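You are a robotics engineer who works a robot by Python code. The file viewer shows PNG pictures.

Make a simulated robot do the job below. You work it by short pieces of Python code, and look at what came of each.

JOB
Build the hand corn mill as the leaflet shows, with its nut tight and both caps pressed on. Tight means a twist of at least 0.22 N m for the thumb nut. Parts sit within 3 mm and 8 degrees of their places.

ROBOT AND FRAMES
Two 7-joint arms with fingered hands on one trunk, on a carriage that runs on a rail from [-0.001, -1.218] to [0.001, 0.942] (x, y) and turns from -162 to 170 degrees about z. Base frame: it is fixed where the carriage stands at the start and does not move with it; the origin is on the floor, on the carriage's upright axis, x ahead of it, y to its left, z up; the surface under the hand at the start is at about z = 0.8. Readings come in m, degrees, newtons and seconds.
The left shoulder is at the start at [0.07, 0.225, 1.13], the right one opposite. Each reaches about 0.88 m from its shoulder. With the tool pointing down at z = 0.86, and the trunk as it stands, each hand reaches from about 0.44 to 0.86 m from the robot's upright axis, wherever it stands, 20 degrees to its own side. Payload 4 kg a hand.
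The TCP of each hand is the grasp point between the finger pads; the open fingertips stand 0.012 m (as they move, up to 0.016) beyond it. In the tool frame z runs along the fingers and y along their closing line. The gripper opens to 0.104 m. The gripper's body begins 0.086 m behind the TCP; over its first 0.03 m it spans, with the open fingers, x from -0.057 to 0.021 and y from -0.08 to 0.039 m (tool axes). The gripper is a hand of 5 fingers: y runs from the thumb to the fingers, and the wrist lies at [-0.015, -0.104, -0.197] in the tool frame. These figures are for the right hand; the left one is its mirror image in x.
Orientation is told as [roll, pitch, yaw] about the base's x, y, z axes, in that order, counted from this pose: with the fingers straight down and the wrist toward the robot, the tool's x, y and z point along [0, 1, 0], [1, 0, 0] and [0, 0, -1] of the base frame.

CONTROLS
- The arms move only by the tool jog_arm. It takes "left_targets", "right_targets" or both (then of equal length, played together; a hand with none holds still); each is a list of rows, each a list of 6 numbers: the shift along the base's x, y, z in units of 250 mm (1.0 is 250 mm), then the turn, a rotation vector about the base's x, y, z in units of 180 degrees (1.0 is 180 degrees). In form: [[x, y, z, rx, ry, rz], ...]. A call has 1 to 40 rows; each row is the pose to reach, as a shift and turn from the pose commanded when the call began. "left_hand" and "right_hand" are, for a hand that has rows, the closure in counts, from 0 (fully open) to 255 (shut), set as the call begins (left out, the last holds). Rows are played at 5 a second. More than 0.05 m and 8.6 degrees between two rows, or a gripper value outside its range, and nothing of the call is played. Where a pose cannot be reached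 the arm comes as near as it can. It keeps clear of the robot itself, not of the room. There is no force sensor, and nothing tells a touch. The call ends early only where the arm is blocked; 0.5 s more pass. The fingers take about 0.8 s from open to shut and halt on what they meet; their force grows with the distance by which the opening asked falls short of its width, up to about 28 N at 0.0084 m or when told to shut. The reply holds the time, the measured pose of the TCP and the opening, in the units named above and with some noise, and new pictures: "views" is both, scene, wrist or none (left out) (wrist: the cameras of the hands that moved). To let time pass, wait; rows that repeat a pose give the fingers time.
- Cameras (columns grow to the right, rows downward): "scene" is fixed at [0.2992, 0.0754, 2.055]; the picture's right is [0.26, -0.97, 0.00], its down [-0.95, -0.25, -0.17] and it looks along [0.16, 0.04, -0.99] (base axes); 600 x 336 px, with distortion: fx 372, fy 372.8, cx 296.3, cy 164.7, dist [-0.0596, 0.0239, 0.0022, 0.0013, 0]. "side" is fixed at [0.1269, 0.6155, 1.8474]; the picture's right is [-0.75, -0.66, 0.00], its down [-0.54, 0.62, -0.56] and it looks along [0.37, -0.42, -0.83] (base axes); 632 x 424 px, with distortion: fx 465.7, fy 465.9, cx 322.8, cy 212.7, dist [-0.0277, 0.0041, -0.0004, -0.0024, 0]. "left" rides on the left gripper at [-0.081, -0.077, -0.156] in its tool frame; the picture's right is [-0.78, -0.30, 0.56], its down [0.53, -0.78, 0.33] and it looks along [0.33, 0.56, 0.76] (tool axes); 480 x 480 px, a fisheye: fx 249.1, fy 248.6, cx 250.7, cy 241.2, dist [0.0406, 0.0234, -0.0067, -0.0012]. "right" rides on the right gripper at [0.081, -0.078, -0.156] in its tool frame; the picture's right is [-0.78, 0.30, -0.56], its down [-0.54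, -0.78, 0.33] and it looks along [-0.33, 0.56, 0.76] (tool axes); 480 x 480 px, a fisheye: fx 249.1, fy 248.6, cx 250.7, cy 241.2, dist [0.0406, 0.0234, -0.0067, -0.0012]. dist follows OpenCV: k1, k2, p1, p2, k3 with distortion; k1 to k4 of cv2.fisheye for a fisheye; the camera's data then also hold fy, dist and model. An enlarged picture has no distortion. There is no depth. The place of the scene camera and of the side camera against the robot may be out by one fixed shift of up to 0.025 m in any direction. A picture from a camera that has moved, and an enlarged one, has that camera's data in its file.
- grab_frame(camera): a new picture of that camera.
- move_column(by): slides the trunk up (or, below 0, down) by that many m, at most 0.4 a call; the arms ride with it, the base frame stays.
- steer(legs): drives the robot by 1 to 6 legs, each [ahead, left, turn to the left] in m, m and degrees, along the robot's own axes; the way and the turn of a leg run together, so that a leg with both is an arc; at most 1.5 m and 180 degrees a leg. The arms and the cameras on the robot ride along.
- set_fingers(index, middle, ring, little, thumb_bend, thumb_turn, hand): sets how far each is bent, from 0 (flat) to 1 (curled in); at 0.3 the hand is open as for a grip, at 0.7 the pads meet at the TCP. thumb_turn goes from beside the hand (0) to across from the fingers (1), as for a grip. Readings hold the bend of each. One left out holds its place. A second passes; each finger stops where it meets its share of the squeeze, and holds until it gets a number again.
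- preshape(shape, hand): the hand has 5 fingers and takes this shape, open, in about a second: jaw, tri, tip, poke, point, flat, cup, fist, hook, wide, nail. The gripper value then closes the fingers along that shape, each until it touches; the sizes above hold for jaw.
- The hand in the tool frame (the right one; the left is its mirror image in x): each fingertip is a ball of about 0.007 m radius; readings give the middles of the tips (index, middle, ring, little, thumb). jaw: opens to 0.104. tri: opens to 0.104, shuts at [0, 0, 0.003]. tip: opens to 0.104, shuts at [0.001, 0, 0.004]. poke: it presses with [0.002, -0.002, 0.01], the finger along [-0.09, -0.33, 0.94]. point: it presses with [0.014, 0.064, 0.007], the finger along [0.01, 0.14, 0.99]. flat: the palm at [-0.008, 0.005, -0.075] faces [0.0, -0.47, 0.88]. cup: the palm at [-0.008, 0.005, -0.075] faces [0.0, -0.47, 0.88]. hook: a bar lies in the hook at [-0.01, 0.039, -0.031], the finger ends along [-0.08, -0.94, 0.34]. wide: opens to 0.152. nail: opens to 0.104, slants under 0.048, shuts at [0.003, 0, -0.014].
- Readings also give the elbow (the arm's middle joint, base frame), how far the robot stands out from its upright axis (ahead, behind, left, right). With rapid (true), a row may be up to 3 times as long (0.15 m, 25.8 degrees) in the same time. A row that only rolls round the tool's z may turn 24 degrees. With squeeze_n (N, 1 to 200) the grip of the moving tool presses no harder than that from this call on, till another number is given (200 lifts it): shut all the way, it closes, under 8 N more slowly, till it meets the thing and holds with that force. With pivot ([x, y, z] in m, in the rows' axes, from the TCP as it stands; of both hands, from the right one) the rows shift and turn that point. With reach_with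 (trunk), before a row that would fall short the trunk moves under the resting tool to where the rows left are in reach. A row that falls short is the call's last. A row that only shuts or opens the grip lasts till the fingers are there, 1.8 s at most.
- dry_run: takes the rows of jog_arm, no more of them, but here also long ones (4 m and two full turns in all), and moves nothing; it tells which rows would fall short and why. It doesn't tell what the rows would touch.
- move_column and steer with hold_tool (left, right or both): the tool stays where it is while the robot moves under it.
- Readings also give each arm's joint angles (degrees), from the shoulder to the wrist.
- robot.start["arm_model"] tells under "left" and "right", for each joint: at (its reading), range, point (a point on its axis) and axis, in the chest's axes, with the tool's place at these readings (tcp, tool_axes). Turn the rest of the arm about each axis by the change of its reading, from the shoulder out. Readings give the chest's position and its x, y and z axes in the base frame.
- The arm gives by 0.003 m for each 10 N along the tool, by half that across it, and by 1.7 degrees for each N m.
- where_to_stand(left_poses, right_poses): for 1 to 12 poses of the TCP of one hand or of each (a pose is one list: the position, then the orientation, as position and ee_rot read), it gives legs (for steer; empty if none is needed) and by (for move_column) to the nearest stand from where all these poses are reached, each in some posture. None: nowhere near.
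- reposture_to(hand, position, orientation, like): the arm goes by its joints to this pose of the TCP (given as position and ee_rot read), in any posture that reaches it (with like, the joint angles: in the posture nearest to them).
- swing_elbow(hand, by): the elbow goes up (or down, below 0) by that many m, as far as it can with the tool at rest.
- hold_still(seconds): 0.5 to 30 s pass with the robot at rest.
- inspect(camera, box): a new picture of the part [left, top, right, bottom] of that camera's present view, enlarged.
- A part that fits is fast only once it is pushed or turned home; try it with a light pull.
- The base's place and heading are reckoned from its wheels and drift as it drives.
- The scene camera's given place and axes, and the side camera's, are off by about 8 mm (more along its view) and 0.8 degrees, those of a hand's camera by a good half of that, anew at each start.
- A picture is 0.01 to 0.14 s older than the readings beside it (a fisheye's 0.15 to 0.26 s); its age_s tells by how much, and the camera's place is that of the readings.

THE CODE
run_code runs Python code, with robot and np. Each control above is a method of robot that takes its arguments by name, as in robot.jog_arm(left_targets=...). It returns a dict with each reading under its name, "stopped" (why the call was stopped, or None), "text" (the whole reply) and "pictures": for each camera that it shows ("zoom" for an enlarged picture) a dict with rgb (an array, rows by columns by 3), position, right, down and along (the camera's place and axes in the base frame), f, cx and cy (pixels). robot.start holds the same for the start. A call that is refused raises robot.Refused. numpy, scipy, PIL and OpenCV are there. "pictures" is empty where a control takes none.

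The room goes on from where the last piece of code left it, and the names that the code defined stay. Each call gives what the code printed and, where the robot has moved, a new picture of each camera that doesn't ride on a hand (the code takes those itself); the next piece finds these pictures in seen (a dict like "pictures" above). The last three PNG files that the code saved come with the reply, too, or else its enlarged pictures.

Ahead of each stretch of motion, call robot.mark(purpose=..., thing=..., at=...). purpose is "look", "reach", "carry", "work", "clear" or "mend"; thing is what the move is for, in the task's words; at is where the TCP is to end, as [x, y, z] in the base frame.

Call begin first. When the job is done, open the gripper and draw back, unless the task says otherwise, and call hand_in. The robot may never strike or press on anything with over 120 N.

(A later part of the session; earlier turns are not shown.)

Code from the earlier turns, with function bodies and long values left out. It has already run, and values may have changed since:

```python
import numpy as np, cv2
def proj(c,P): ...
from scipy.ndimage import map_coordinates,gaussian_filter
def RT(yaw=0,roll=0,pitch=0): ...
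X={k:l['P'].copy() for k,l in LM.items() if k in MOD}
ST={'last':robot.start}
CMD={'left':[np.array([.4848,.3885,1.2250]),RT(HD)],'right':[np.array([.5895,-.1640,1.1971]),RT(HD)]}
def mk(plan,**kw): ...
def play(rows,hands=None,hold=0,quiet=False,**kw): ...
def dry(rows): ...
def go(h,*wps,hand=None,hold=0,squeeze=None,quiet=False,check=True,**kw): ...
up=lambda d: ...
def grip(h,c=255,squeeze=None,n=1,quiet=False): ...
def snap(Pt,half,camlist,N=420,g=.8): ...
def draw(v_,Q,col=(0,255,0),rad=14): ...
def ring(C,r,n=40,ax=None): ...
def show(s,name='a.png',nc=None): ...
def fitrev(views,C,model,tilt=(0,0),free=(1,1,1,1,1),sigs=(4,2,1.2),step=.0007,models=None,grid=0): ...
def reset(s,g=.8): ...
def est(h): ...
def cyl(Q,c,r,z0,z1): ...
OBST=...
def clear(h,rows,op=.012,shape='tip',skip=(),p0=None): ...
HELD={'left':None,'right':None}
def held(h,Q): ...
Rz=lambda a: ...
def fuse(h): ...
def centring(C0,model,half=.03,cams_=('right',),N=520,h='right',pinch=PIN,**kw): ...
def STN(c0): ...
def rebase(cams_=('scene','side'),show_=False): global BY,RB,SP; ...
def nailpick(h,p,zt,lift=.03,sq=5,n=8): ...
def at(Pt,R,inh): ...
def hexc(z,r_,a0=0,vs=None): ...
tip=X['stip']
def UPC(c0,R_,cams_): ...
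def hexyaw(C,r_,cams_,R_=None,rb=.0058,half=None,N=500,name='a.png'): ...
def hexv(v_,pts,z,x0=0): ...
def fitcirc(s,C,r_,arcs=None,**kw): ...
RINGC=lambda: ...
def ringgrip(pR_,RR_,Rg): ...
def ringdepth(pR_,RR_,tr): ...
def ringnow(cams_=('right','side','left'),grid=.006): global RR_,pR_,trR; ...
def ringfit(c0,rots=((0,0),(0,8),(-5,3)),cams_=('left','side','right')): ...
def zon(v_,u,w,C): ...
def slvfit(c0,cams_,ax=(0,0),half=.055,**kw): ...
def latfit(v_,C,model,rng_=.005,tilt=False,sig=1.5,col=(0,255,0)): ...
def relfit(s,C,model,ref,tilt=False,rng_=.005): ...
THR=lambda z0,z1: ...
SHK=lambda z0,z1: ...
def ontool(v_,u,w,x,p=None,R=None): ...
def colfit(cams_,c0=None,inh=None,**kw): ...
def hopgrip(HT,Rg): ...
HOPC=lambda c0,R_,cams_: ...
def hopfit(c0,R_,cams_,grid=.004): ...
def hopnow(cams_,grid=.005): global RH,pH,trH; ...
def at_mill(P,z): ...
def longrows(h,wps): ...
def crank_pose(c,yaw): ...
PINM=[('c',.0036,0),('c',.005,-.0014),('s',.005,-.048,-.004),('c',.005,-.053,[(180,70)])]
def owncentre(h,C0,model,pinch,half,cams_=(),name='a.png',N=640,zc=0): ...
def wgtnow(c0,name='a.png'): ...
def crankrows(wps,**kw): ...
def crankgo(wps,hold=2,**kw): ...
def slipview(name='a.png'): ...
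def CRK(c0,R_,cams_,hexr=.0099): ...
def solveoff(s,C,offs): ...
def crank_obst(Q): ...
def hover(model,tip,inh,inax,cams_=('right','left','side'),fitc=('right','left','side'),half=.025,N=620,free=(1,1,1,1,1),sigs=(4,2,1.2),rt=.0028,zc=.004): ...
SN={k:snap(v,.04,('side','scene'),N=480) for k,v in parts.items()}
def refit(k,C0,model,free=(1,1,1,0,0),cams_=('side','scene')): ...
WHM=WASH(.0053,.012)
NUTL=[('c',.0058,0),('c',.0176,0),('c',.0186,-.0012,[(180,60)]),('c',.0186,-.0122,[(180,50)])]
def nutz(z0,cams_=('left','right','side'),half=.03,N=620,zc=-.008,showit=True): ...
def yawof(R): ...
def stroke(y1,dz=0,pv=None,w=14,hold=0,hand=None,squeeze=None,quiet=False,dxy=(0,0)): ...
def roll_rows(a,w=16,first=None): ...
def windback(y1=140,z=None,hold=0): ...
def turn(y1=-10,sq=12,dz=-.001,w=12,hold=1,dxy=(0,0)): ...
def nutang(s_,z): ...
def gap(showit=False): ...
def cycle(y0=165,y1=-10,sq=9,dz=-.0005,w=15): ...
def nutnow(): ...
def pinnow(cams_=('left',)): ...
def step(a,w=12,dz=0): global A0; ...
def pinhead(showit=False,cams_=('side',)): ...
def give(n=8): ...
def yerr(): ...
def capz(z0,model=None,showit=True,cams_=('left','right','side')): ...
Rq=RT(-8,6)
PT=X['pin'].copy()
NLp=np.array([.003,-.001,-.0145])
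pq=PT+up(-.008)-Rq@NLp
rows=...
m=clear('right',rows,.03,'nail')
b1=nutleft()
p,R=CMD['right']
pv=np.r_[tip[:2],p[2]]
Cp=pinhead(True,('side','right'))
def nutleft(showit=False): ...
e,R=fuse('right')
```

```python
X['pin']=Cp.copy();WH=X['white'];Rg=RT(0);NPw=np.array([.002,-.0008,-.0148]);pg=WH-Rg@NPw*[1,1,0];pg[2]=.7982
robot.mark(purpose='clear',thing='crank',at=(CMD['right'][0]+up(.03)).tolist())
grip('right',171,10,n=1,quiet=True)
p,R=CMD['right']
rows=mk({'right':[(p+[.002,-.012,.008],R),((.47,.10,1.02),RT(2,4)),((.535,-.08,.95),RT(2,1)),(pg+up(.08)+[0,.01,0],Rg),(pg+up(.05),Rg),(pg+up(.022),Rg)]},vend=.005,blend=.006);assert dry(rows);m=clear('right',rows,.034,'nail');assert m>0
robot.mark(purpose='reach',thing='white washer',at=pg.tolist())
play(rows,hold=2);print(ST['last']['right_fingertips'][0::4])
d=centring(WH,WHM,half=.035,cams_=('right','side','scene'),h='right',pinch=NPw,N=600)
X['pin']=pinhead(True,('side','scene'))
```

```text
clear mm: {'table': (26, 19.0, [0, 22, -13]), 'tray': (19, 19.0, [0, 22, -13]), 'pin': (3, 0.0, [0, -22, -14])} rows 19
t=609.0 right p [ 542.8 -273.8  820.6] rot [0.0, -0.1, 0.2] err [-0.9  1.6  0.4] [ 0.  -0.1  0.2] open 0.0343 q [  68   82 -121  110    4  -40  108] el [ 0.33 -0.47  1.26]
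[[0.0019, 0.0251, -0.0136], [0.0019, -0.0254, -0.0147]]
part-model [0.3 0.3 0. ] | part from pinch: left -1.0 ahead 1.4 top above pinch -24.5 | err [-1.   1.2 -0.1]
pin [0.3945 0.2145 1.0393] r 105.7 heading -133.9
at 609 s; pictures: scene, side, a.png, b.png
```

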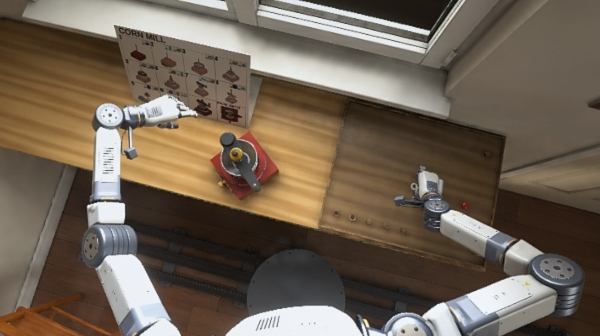

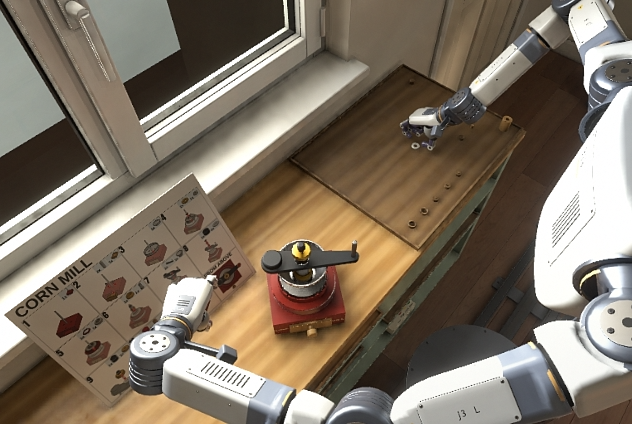

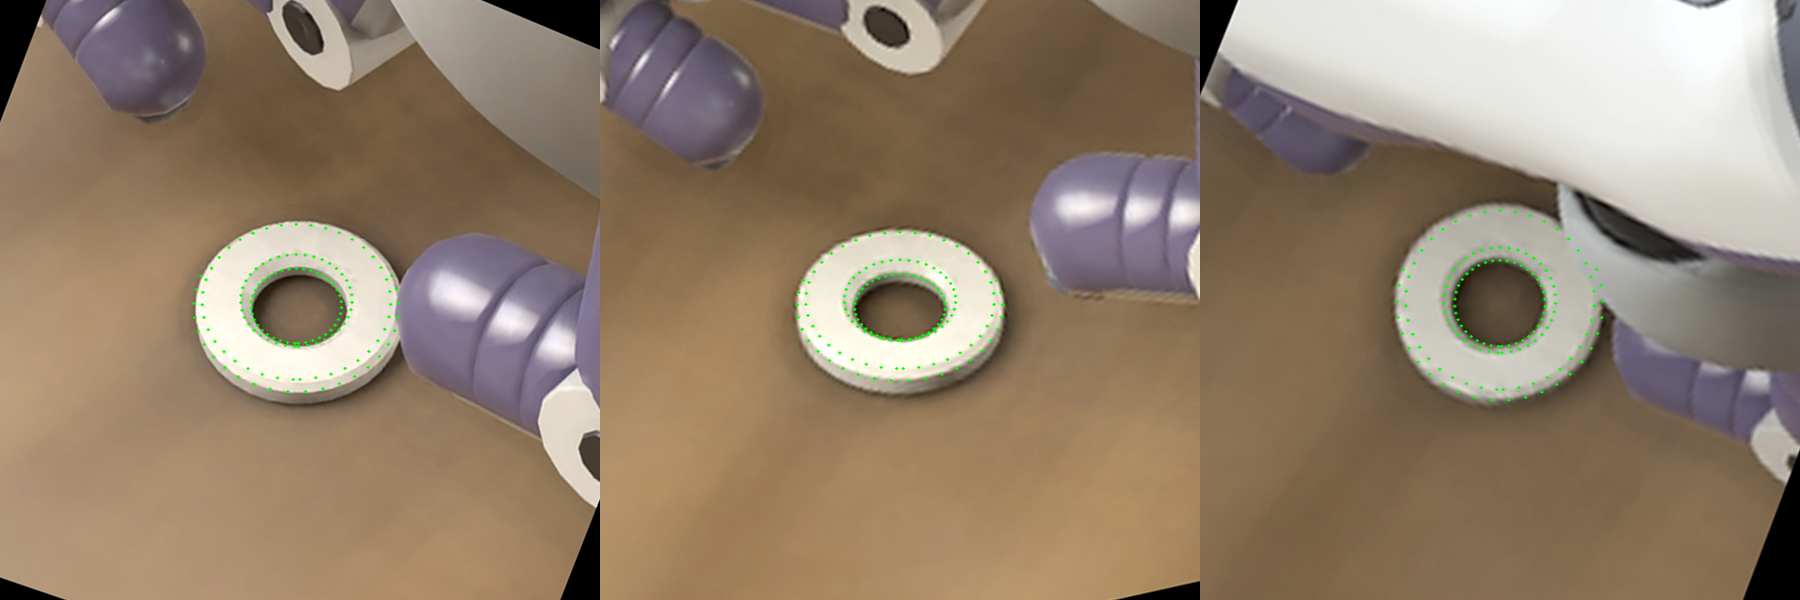

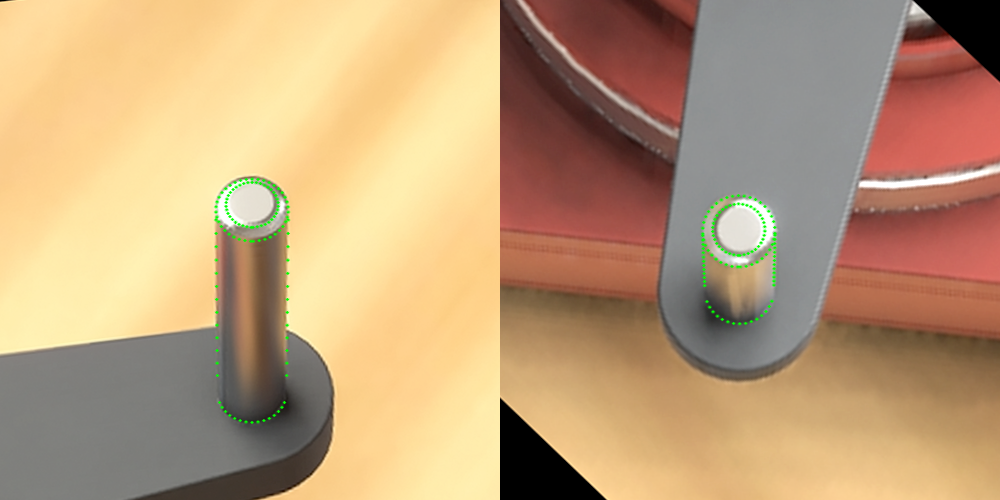

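```python
p,R=CMD['right']
pgp=nailpick('right',p+[.001,-.0006,0],.7980)
e,R=fuse('right');c0=e+R@np.array([.0025,-.001,-.0105])
s=snap(c0,.025,['right','side','scene'],N=600)
WHM=[('c',.0066,0),('c',.0053,-.0014),('c',.011,0),('c',.012,-.001,[(180,110)]),('c',.012,-.003,[(180,60)])]
C,ax=fitrev({k:s[k] for k in('right','side')},c0,WHM,free=(1,1,1,1,1),sigs=(3,2,1.2),step=.0005,grid=.002);print(R.T@(C-e)*1e3,ax,R.T@ax);show(s)
```

```text
t=610.0 right p [ 547.  -276.1  800.3] rot [0.1, -0.4, 0.2] err [ 2.3 -0.1  2.3] [ 0.1 -0.4  0.2] open 0.0352 q [  65   79 -121  106    1  -38  113] el [ 0.34 -0.46  1.25]
t=612.2 right p [ 546.2 -273.1  800.6] rot [0.2, -0.4, 0.3] err [1.5 2.9 2.6] [ 0.2 -0.4  0.3] open 0.0199 q [  65   79 -121  106    1  -38  113] el [ 0.34 -0.46  1.25]
  tips [0.0033, 0.0129, -0.0135] [0.0023, -0.0215, -0.0148] [0.74, 0.97, 0.99, 0.99, 0.5, 1.0]
t=613.4 right p [ 544.3 -275.7  826.1] rot [0.0, -0.1, 0.3] err [-0.4  0.3 -1.9] [ 0.  -0.1  0.3] open 0.0186 q [  68   83 -120  110    6  -39  106] el [ 0.32 -0.47  1.26]
[[0.0029, 0.0124, -0.0137], [0.0023, -0.0215, -0.0148]]
[ 3.309  -2.6916 -8.8116] [0.0205 0.0286 0.9994] [ 0.0277  0.0231 -0.9993]
at 613 s; pictures: scene, side, a.png
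```

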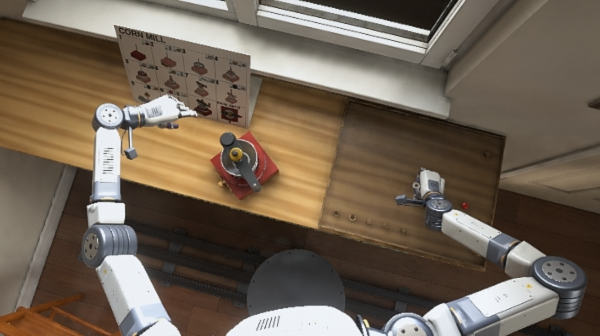

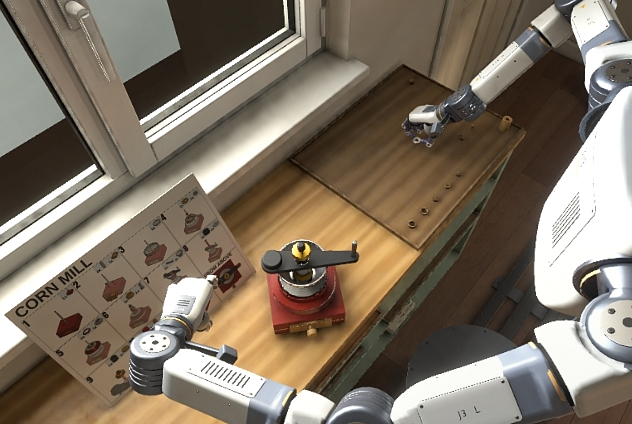

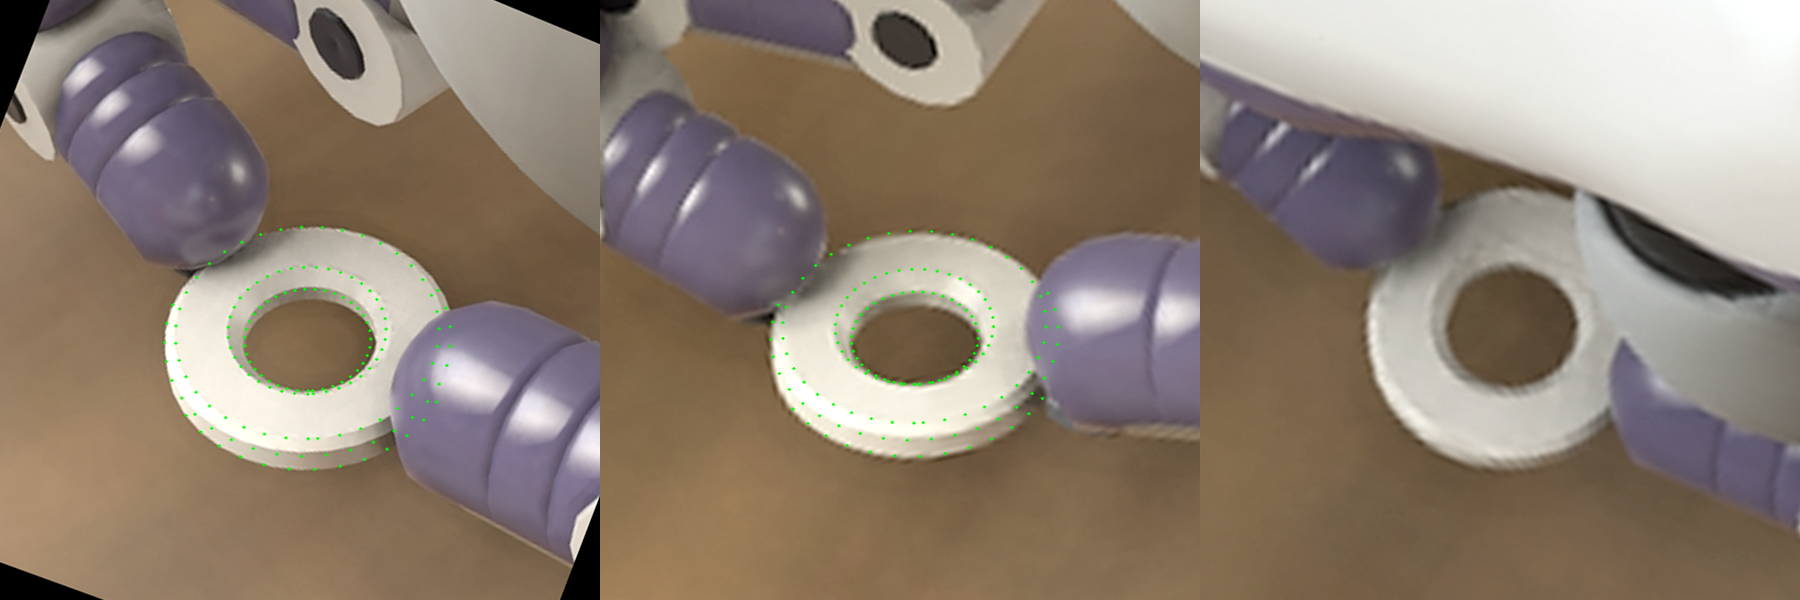

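```python
PT=X['pin'].copy();INH=np.array([.0033,-.0027,-.0093]);RW=RT(25,4)
robot.mark(purpose='carry',thing='white washer',at=at(PT+up(-.048),RW,INH)[0].tolist())
held('right',ring(C-up(.004),.012,12))
rows=mk({'right':[at([.535,-.24,.91],RT(3),INH),at([.50,-.02,1.01],RT(16,2),INH),at([.42,.16,1.085],RT(24,4),INH),at(PT+up(.038),RW,INH),at(PT+up(.011),RW,INH)]},v=.038,acc=.01,vend=.004,blend=.008);m=clear('right',rows,.022,'nail');assert dry(rows)
play(rows,hold=2)
C,ax,s=hover(WHM,PT,INH,np.array([.03,0,-1.]),half=.022,rt=.0036,fitc=('right','side'))
```

```text
clear mm: {'table': (31, 0.0, [3, 10, -3]), 'tray': (24, 0.0, [3, 10, -3]), 'pin': (7, 22.0, [-7, -8, -3])} rows 22
t=618.5 right p [ 396.7  212.9 1039.4] rot [4.4, 0.0, 25.0] err [-1.4 -0.3 -1.4] [ 0.4  0.2 -0. ] open 0.017 q [  88   16 -100  119   46  -87  106] el [ 0.49 -0.13  1.28]
part-tip [-1.8  0.5 10.7] axis [ 0.073 -0.075  0.994] in hand [  4.5  -3.3 -10.2] [-0.023  0.035 -0.999] err [-0.8 -0.3 -1.3] open 0.017
at 618 s; pictures: scene, side, a.png
```

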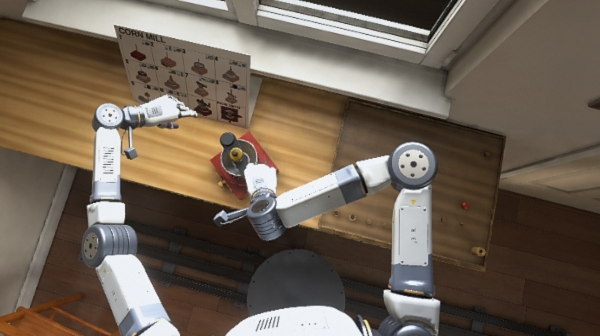

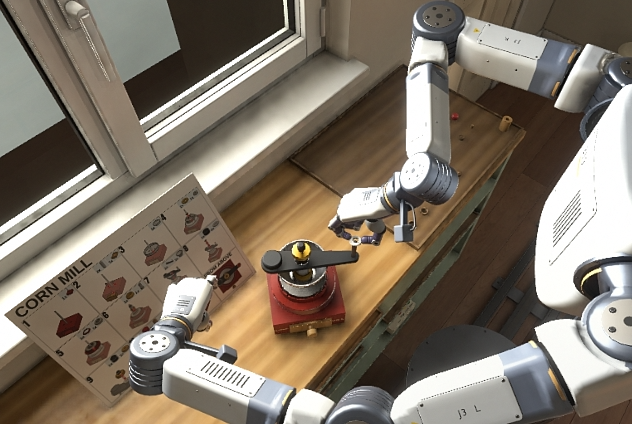

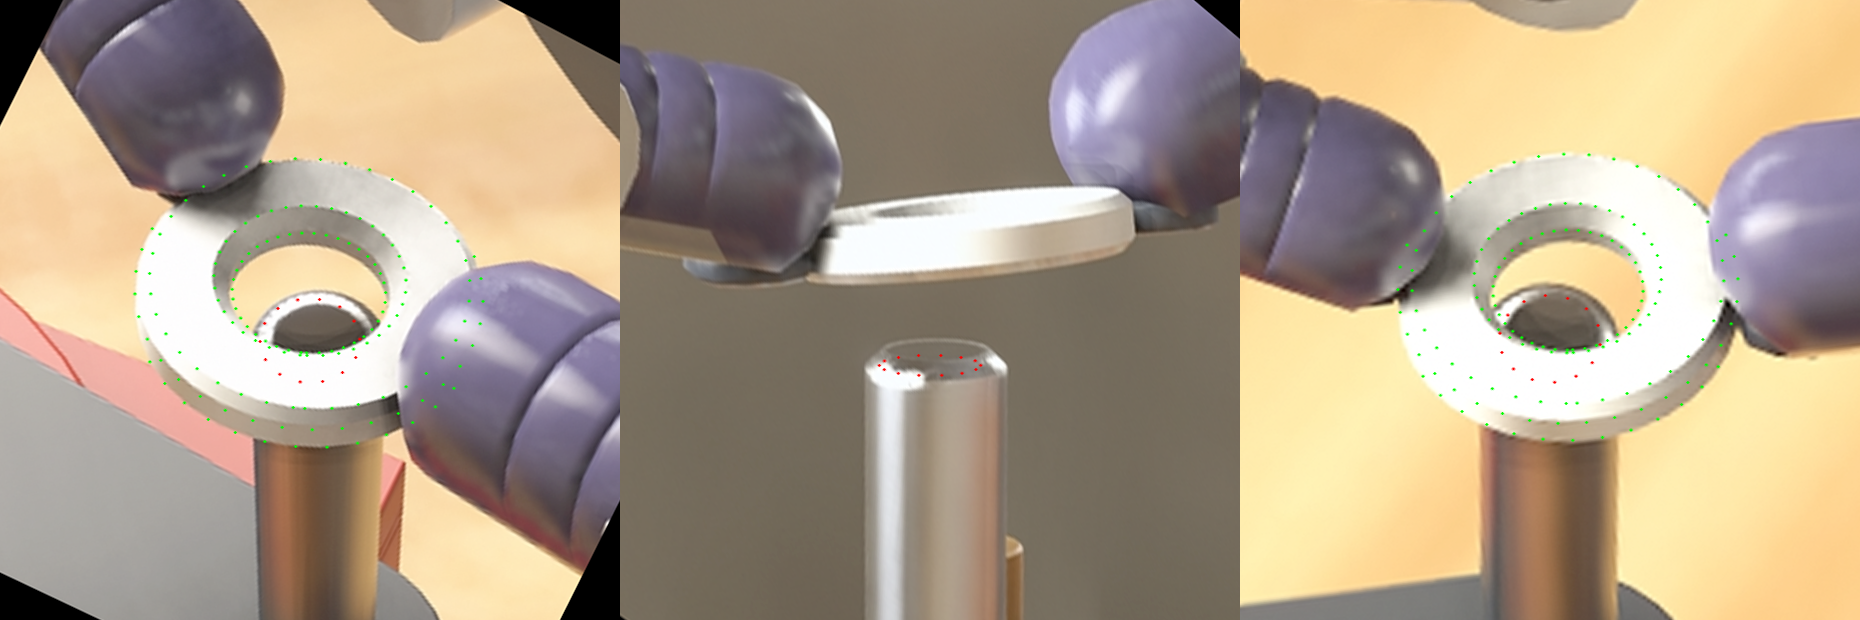

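```python
d=solveoff(s,PT,dict(right=-.65,left=2.1,side=1.3))*.85
p,R=CMD['right'];inh=R.T@(C-p);R2=RT(25,3.5,-2);c1=C-d
go('right',at(c1+up(-.004),R2,inh),at(c1+up(-.021),R2,inh),v=.005,blend=.001,hold=2,check=False)
e,R=fuse('right');s=snap(PT+up(-.006),.025,('right','left','side'),N=600);show(s);print(np.round((e-CMD['right'][0])*1e3,1))
```

```text
offset mm [-2.18  1.16] res [ 0.07  0.08 -0.12]
t=619.9 right p [ 400.9  211.  1019.5] rot [3.5, -2.0, 25.0] err [ 0.7 -1.3 -0.5] [0. 0. 0.] open 0.0158 q [  86   16 -102  119   41  -87  108] el [ 0.49 -0.12  1.27]
[ 0.5 -1.2 -0.9]
at 620 s; pictures: scene, side, a.png
```

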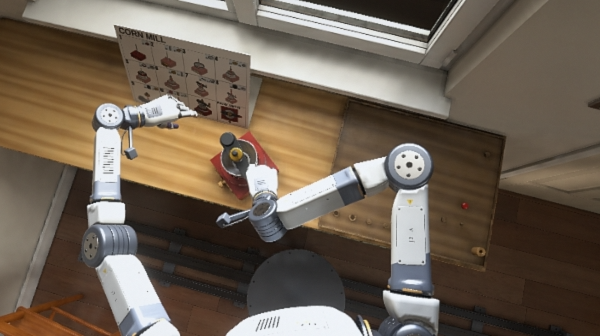

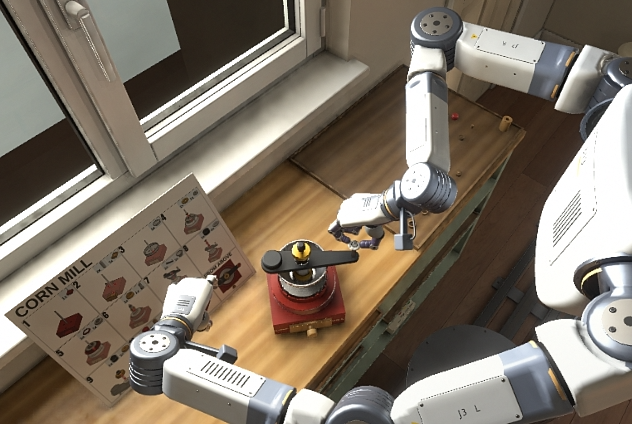

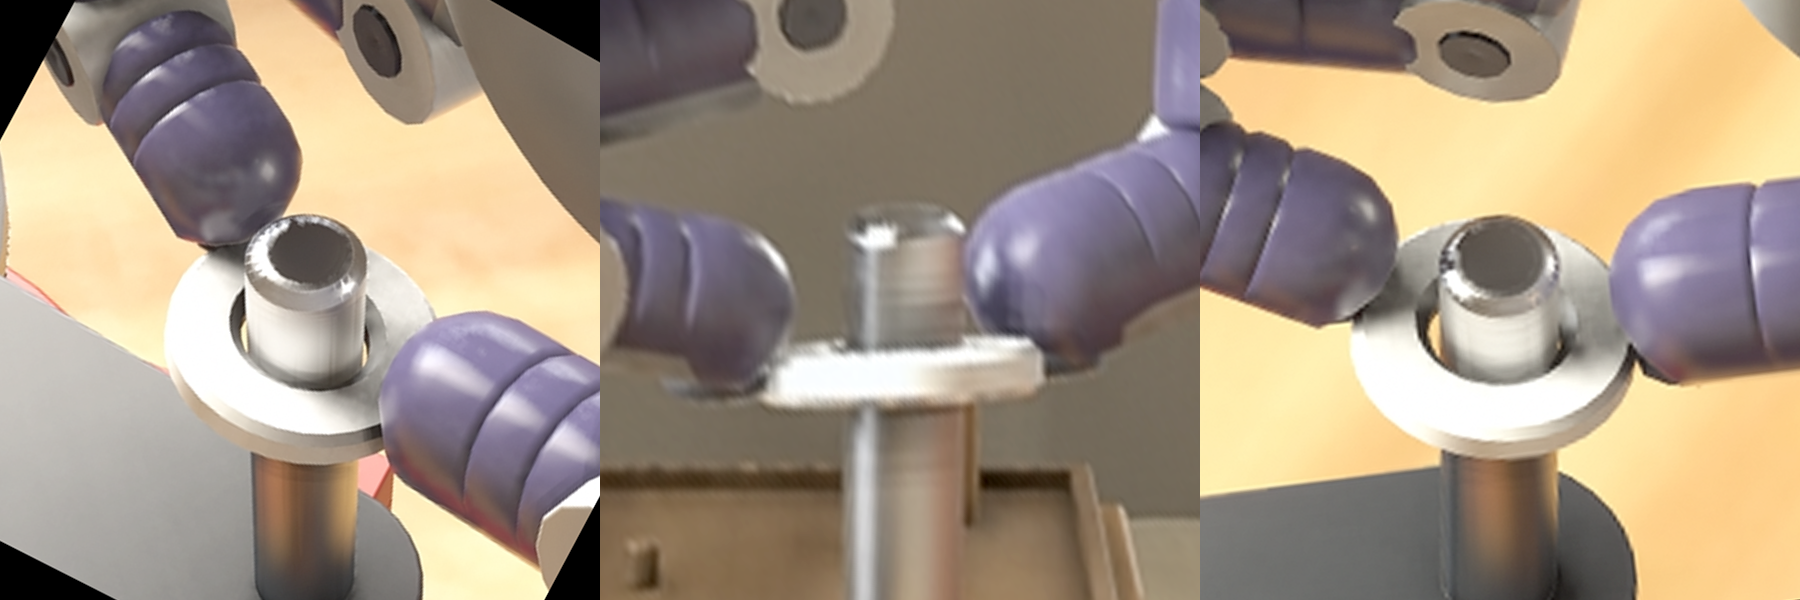

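```python
R3=RT(25,6,-2);HELD['right']=None
rows=mk({'right':[at(np.r_[c1[:2]+[-.0003,.0003],1.015],R3,inh),at(np.r_[c1[:2]+[-.0003,.0003],.9925],R3,inh)]},v=.009,w=4,blend=.002);assert dry(rows)
play(rows,hold=1)
s=snap(np.r_[PT[:2],1.005],.04,('right','left','side'),N=600);show(s)
GRM=[('c',.0066,0),('c',.0055,-.0012),('c',.013,0),('c',.014,-.001,[(180,100)]),('s',.014,-.037,-.002),('c',.014,-.0385,[(180,70)])]
GT=refit('grip',X['grip'],GRM);show(SN['grip'],'b.png')
```

```text
t=621.3 right p [401.3 212.9 983.1] rot [6.0, -2.0, 24.8] err [ 1.5 -0.1 -0.2] [ 0.  -0.  -0.2] open 0.0156 q [  82   16 -106  118   36  -83  110] el [ 0.48 -0.13  1.25]
grip [ 0.3833 -0.5134  0.8459]
at 621 s; pictures: scene, side, a.png, b.png
```

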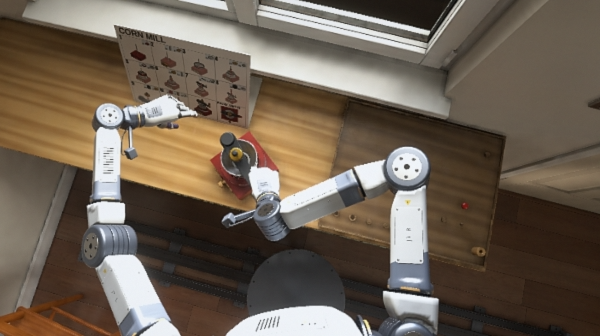

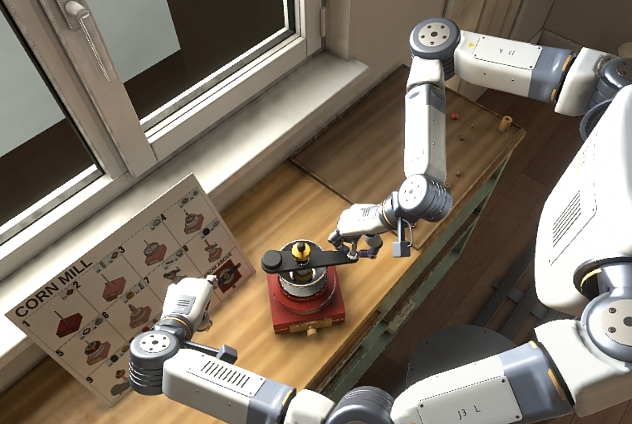

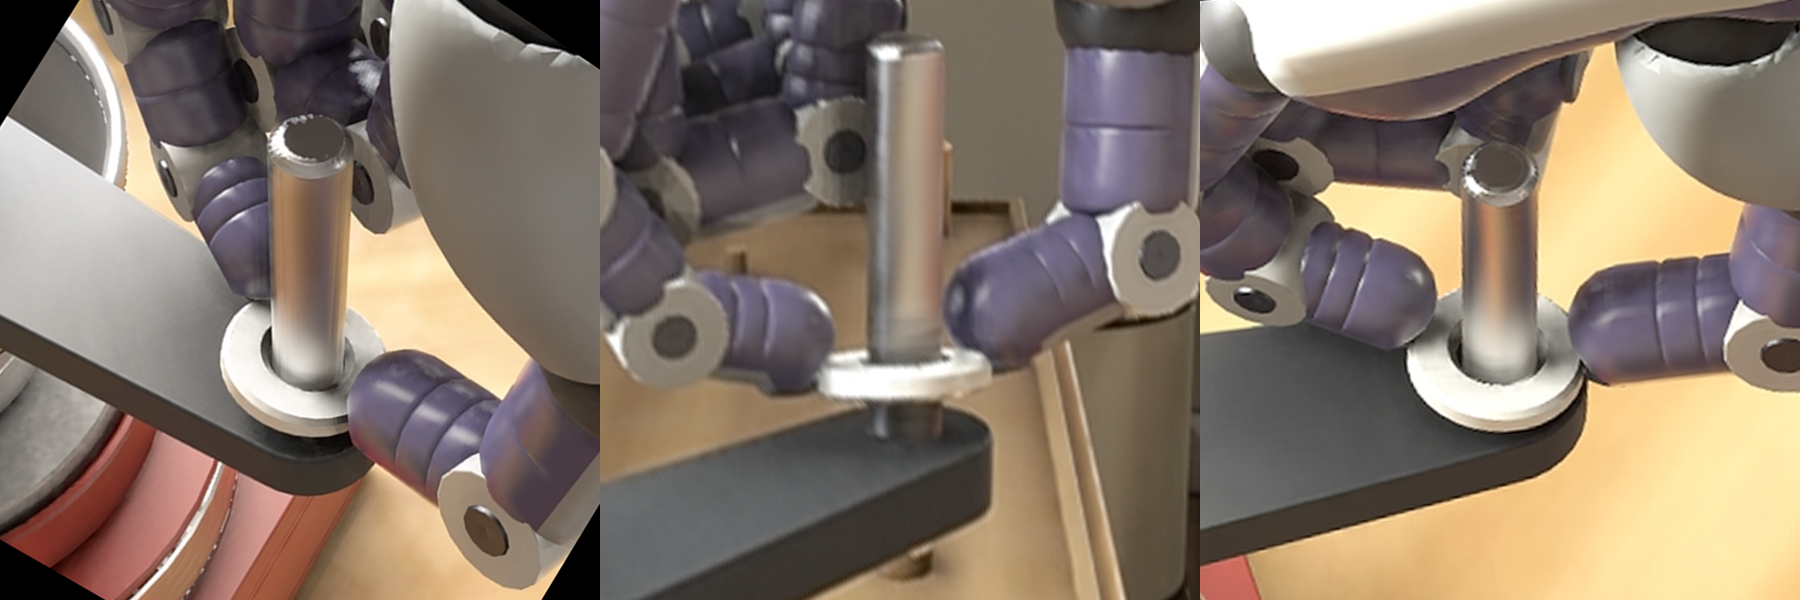

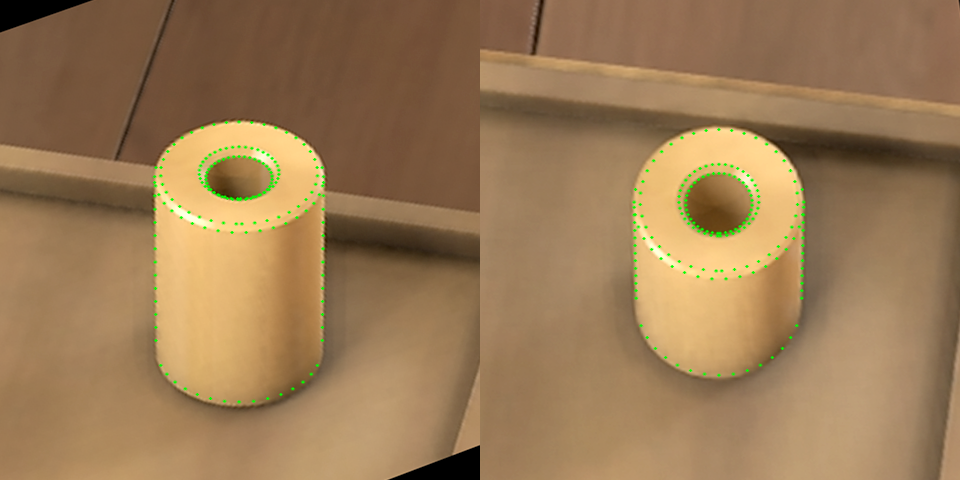

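```python
Rg=RT(-15,10);NG=np.array([.0035,-.001,-.0145]);pg=GT+up(-.0065)-Rg@NG
go('right',(CMD['right'][0]+up(-.0042),None),v=.005,check=False,quiet=True)
p,R=CMD['right'];xs=-R[:,0]*[1,1,0];xs/=np.linalg.norm(xs)
robot.mark(purpose='clear',thing='white washer',at=(p+xs*.035+up(.015)).tolist())
play({'right':np.zeros((2,6))},{'right':158},quiet=True,squeeze_n=20)
wps=[(p+up(.006),R),(p+xs*.035+up(.015),R),((.50,.0,.99),RT(15,8)),((.50,-.25,.94),RT(-2,10)),(pg+up(.07)+[.02,.03,0],RT(-14,10)),(pg+up(.045),Rg),(pg+up(.022),Rg)]
rows=mk({'right':wps},vend=.005,blend=.006);assert dry(rows);m=clear('right',rows,.04,'nail');print(dry(mk({'right':wps+[(pg,Rg)]})))
robot.mark(purpose='reach',thing='wooden grip',at=pg.tolist())
play(rows,hold=2);print(ST['last']['right_fingertips'][0::4])
d=owncentre('right',GT,GRM,NG,.04,('side',),N=700,zc=-.01)
s2=snap(np.r_[PT[:2],1.005],.04,('left','side','scene'),N=500);show(s2,'b.png')
```

```text
clear mm: {'p_grip': (7, 25.0, [0, -25, -14]), 'hopper': (16, 0.0, [0, 27, -14]), 'crank': (1, 0.0, [0, 25, -13]), 'pin': (3, 0.0, [-9, 3, -34]), 'rimnear': (39, 25.0, [0, -32, -16]), 'nut': (38, 0.0, [6, 40, -37])} rows 25
True
t=629.0 right p [ 384.6 -513.5  844.7] rot [10.0, -0.1, -14.7] err [ 0.6  1.1 -1.8] [-0.  -0.1  0.3] open 0.0396 q [  87  127 -140  100   14   -1   83] el [ 0.07 -0.52  1.29]
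[[0.0005, 0.0267, -0.0137], [0.0013, -0.027, -0.0155]]
right part-model [-0.1  1.5  0. ] | part from pinch: left 0.4 ahead -1.3 top above -14.2 | world [ -1.1   0.7 -14.2] | err [ 1.1  0.8 -1.3]
at 629 s; pictures: scene, side, a.png, b.png
```

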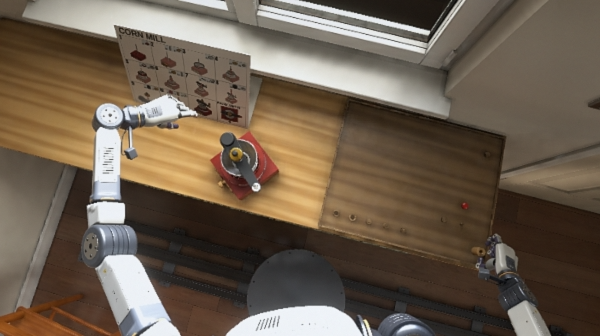

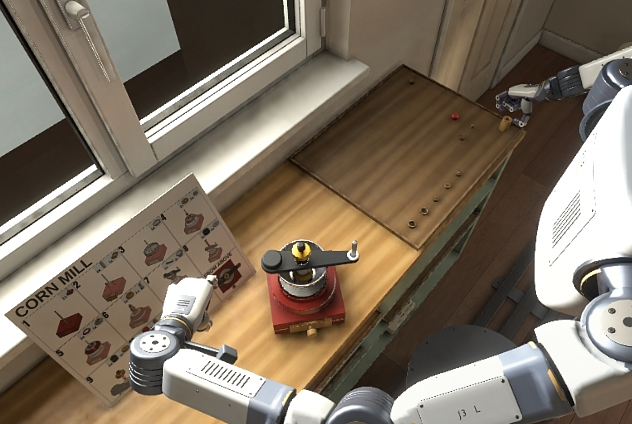

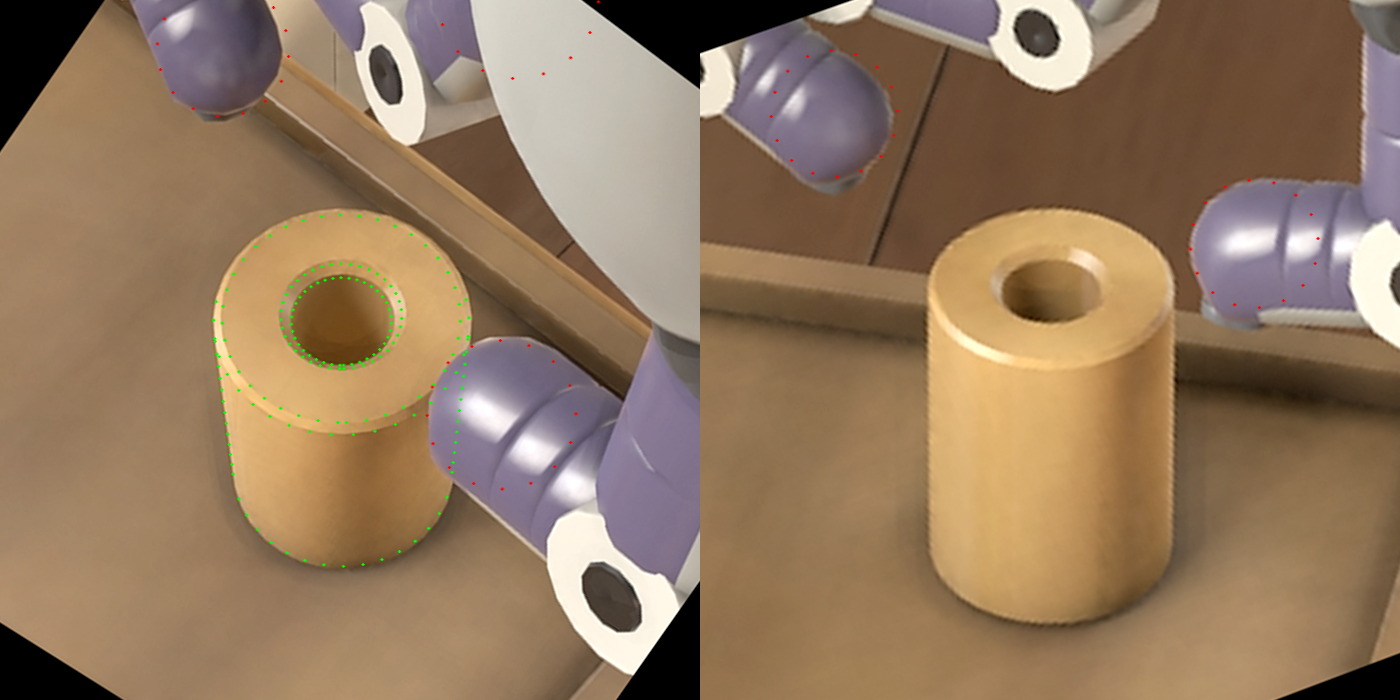

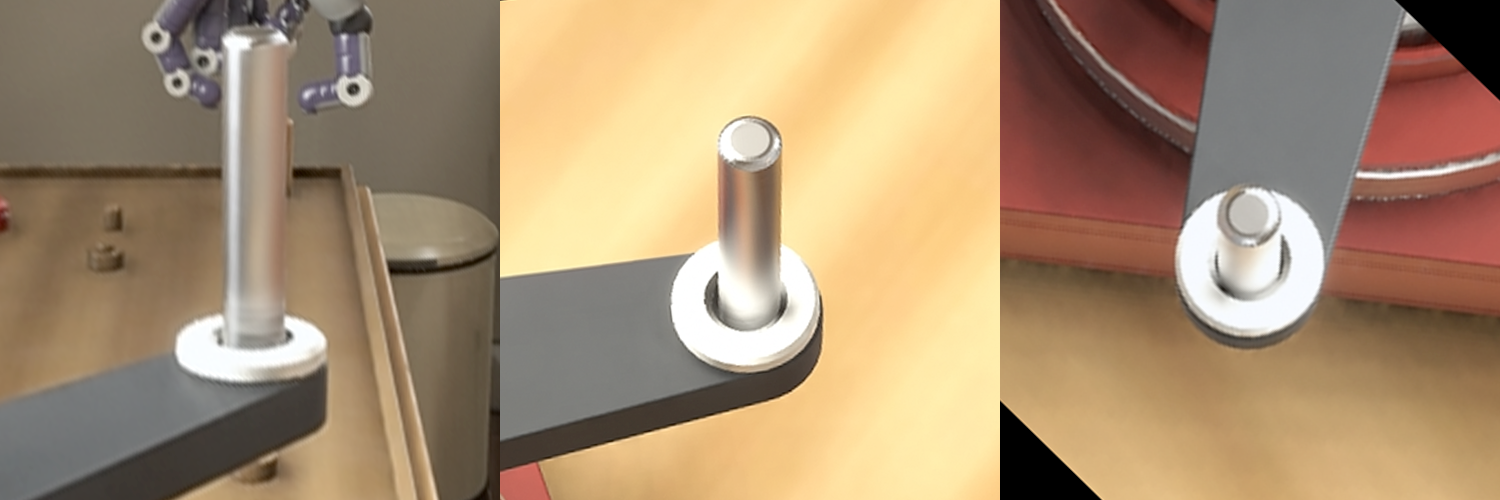

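```python
del OBST['p_grip']
p,R=CMD['right']
go('right',(p+[-.0003,.0002,-.008],None),(p+[-.0003,.0002,-.0212],None),v=.008,blend=.002,check=True)
r=grip('right',255,7,n=5);pgp=est('right')[0]
go('right',(CMD['right'][0]+up(.03),None),v=.01,check=False,hold=1)
e,R=fuse('right');c0=GT+(e-pgp)
s=snap(c0-up(.015),.035,['right','side','scene'],N=600)
C,ax=fitrev(s,c0,GRM,free=(1,1,1,1,1),sigs=(4,2,1.2),step=.0005,grid=.003);print(R.T@(C-e)*1e3,ax,R.T@ax);show(s)
```

```text
t=630.0 right p [ 384.7 -514.2  825.1] rot [10.2, -0.1, -14.8] err [ 1.   0.2 -0.2] [ 0.2 -0.1  0.2] open 0.0396 q [  93  127 -144   97   14   -1   82] el [ 0.07 -0.51  1.27]
t=632.1 right p [ 383.8 -514.3  824.9] rot [10.2, -0.2, -14.8] err [ 0.1  0.1 -0.4] [ 0.1 -0.2  0.2] open 0.0201 q [  93  127 -144   97   14   -1   82] el [ 0.08 -0.51  1.27]
  tips [0.0032, 0.0166, -0.0129] [0.0014, -0.0199, -0.0136] [0.72, 0.99, 1.0, 1.0, 0.5, 1.0]
t=633.3 right p [ 385.1 -513.5  853.6] rot [10.1, -0.1, -14.8] err [ 1.4  0.9 -1.7] [ 0.1 -0.1  0.2] open 0.0197 q [  85  127 -138  102   16   -1   83] el [ 0.07 -0.51  1.29]
[  8.9691  -0.6349 -22.3395] [0.012  0.0455 0.9989] [ 0.2214  0.0029 -0.9752]
at 633 s; pictures: scene, side, a.png
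```

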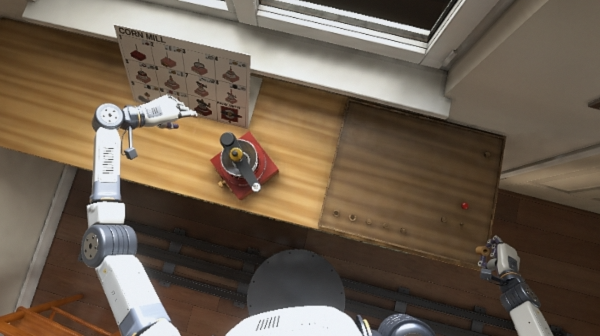

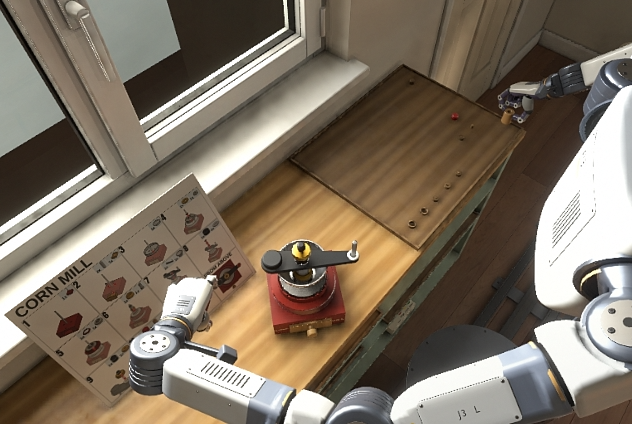

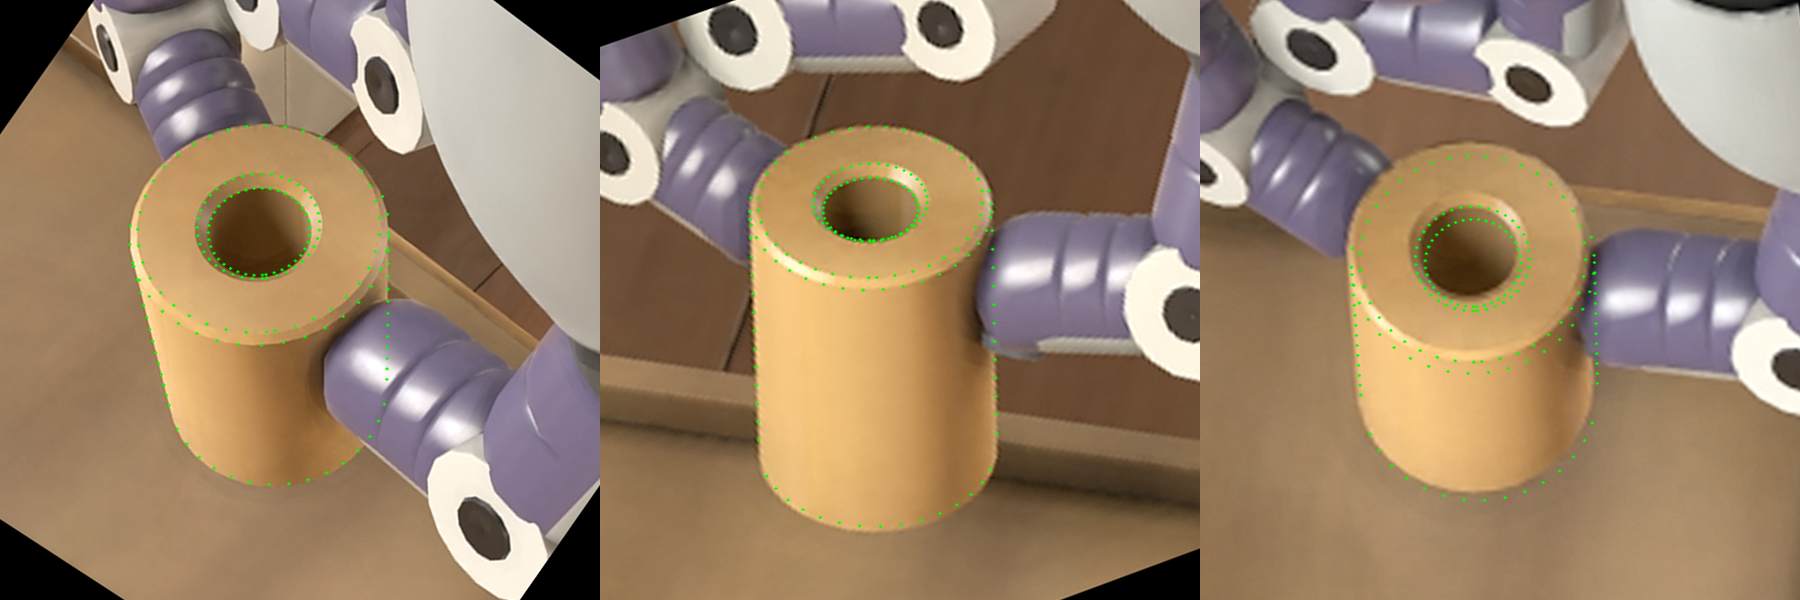

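```python
reset(s);print(R.T@(c0-e)*1e3)
C,ax=fitrev({'right':s['right']},c0,GRM,free=(1,1,0,1,1),sigs=(4,2,1.2),step=.0005,grid=.003);print(R.T@(C-e)*1e3,ax,R.T@ax)
C2,ax2=fitrev({'right':s['right']},C,GRM,tilt=ax[:2],free=(1,1,1,1,1),sigs=(2,1.2),step=.0005);print(R.T@(C2-e)*1e3,ax2,R.T@ax2)
T=np.array(ST['last']['right_fingertips'])@R.T+e
for v_ in s.values():
    for i in(0,4): w=T[i]-v_['position'];draw(v_,ring(T[i],.0072,16,w/np.linalg.norm(w)),(255,0,0))
show(s)
```

```text
[  4.3815  -2.3084 -20.7422]
[  8.0457   0.5346 -20.0818] [-0.0503  0.0856  0.9951] [ 0.2433 -0.0676 -0.9676]
[  9.457   -1.1814 -23.1672] [0.0168 0.0476 0.9987] [ 0.2246  0.0069 -0.9744]
at 633 s; pictures: a.png
```

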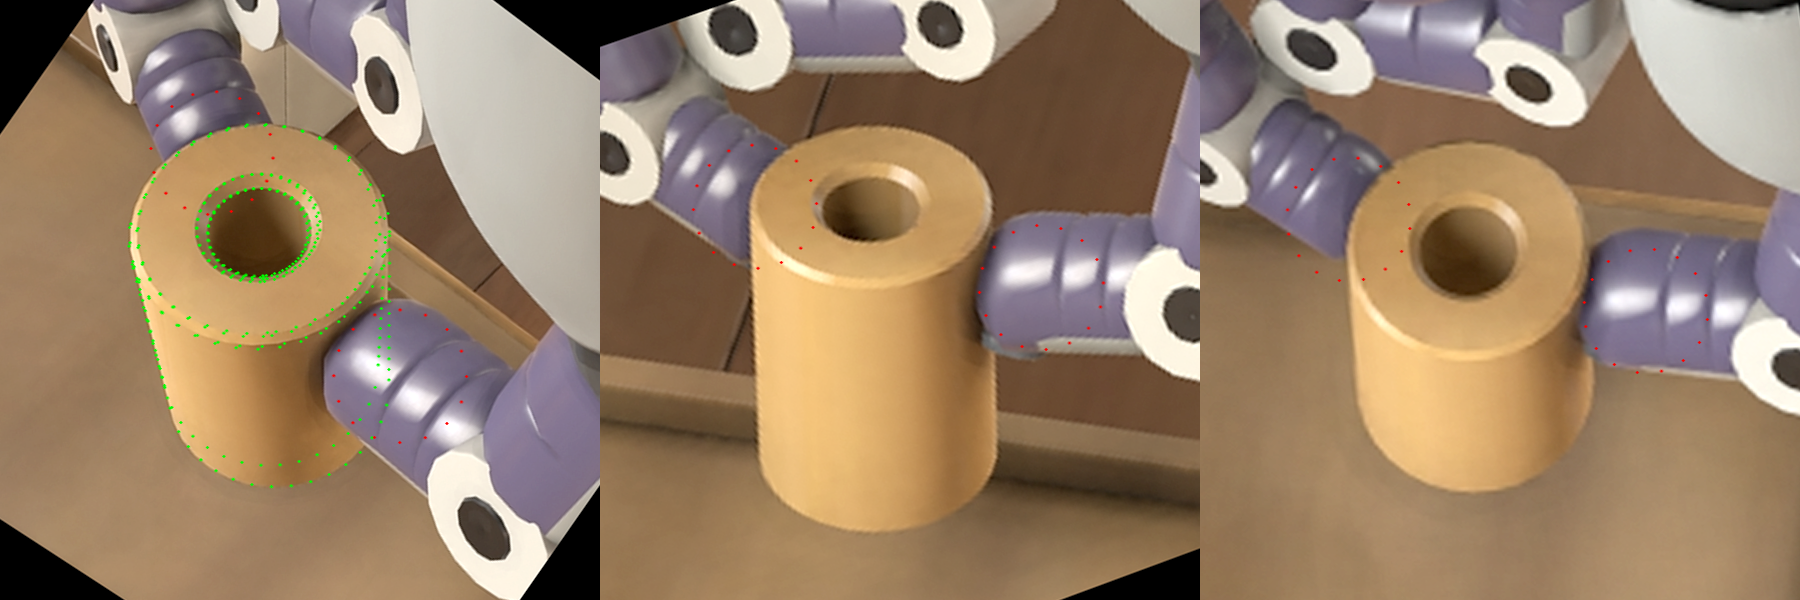

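```python
robot.mark(purpose='mend',thing='wooden grip',at=(CMD['right'][0]+up(-.03)).tolist())
go('right',(CMD['right'][0]+up(-.0298),None),v=.012,vend=.003,check=False,hold=1)
e,R=fuse('right');s=snap(GT-up(.015),.035,['right','side'],N=600)
C,ax=fitrev({'right':s['right']},e+R@np.array([.0094,-.0012,-.023]),GRM,tilt=ax2[:2],free=(1,1,1,1,1),sigs=(4,2,1.2),step=.0005);print(R.T@(C-e)*1e3,ax,C);show(s)
```

```text
t=634.4 right p [ 384.9 -514.4  825.5] rot [10.2, -0.2, -14.8] err [ 1.2 -0.  -0. ] [ 0.1 -0.2  0.2] open 0.0197 q [  93  127 -145   97   14   -1   81] el [ 0.07 -0.51  1.27]
[  9.4809  -1.1616 -23.0132] [0.0103 0.0452 0.9989] [ 0.3851 -0.5087  0.8488]
at 634 s; pictures: scene, side, a.png
```

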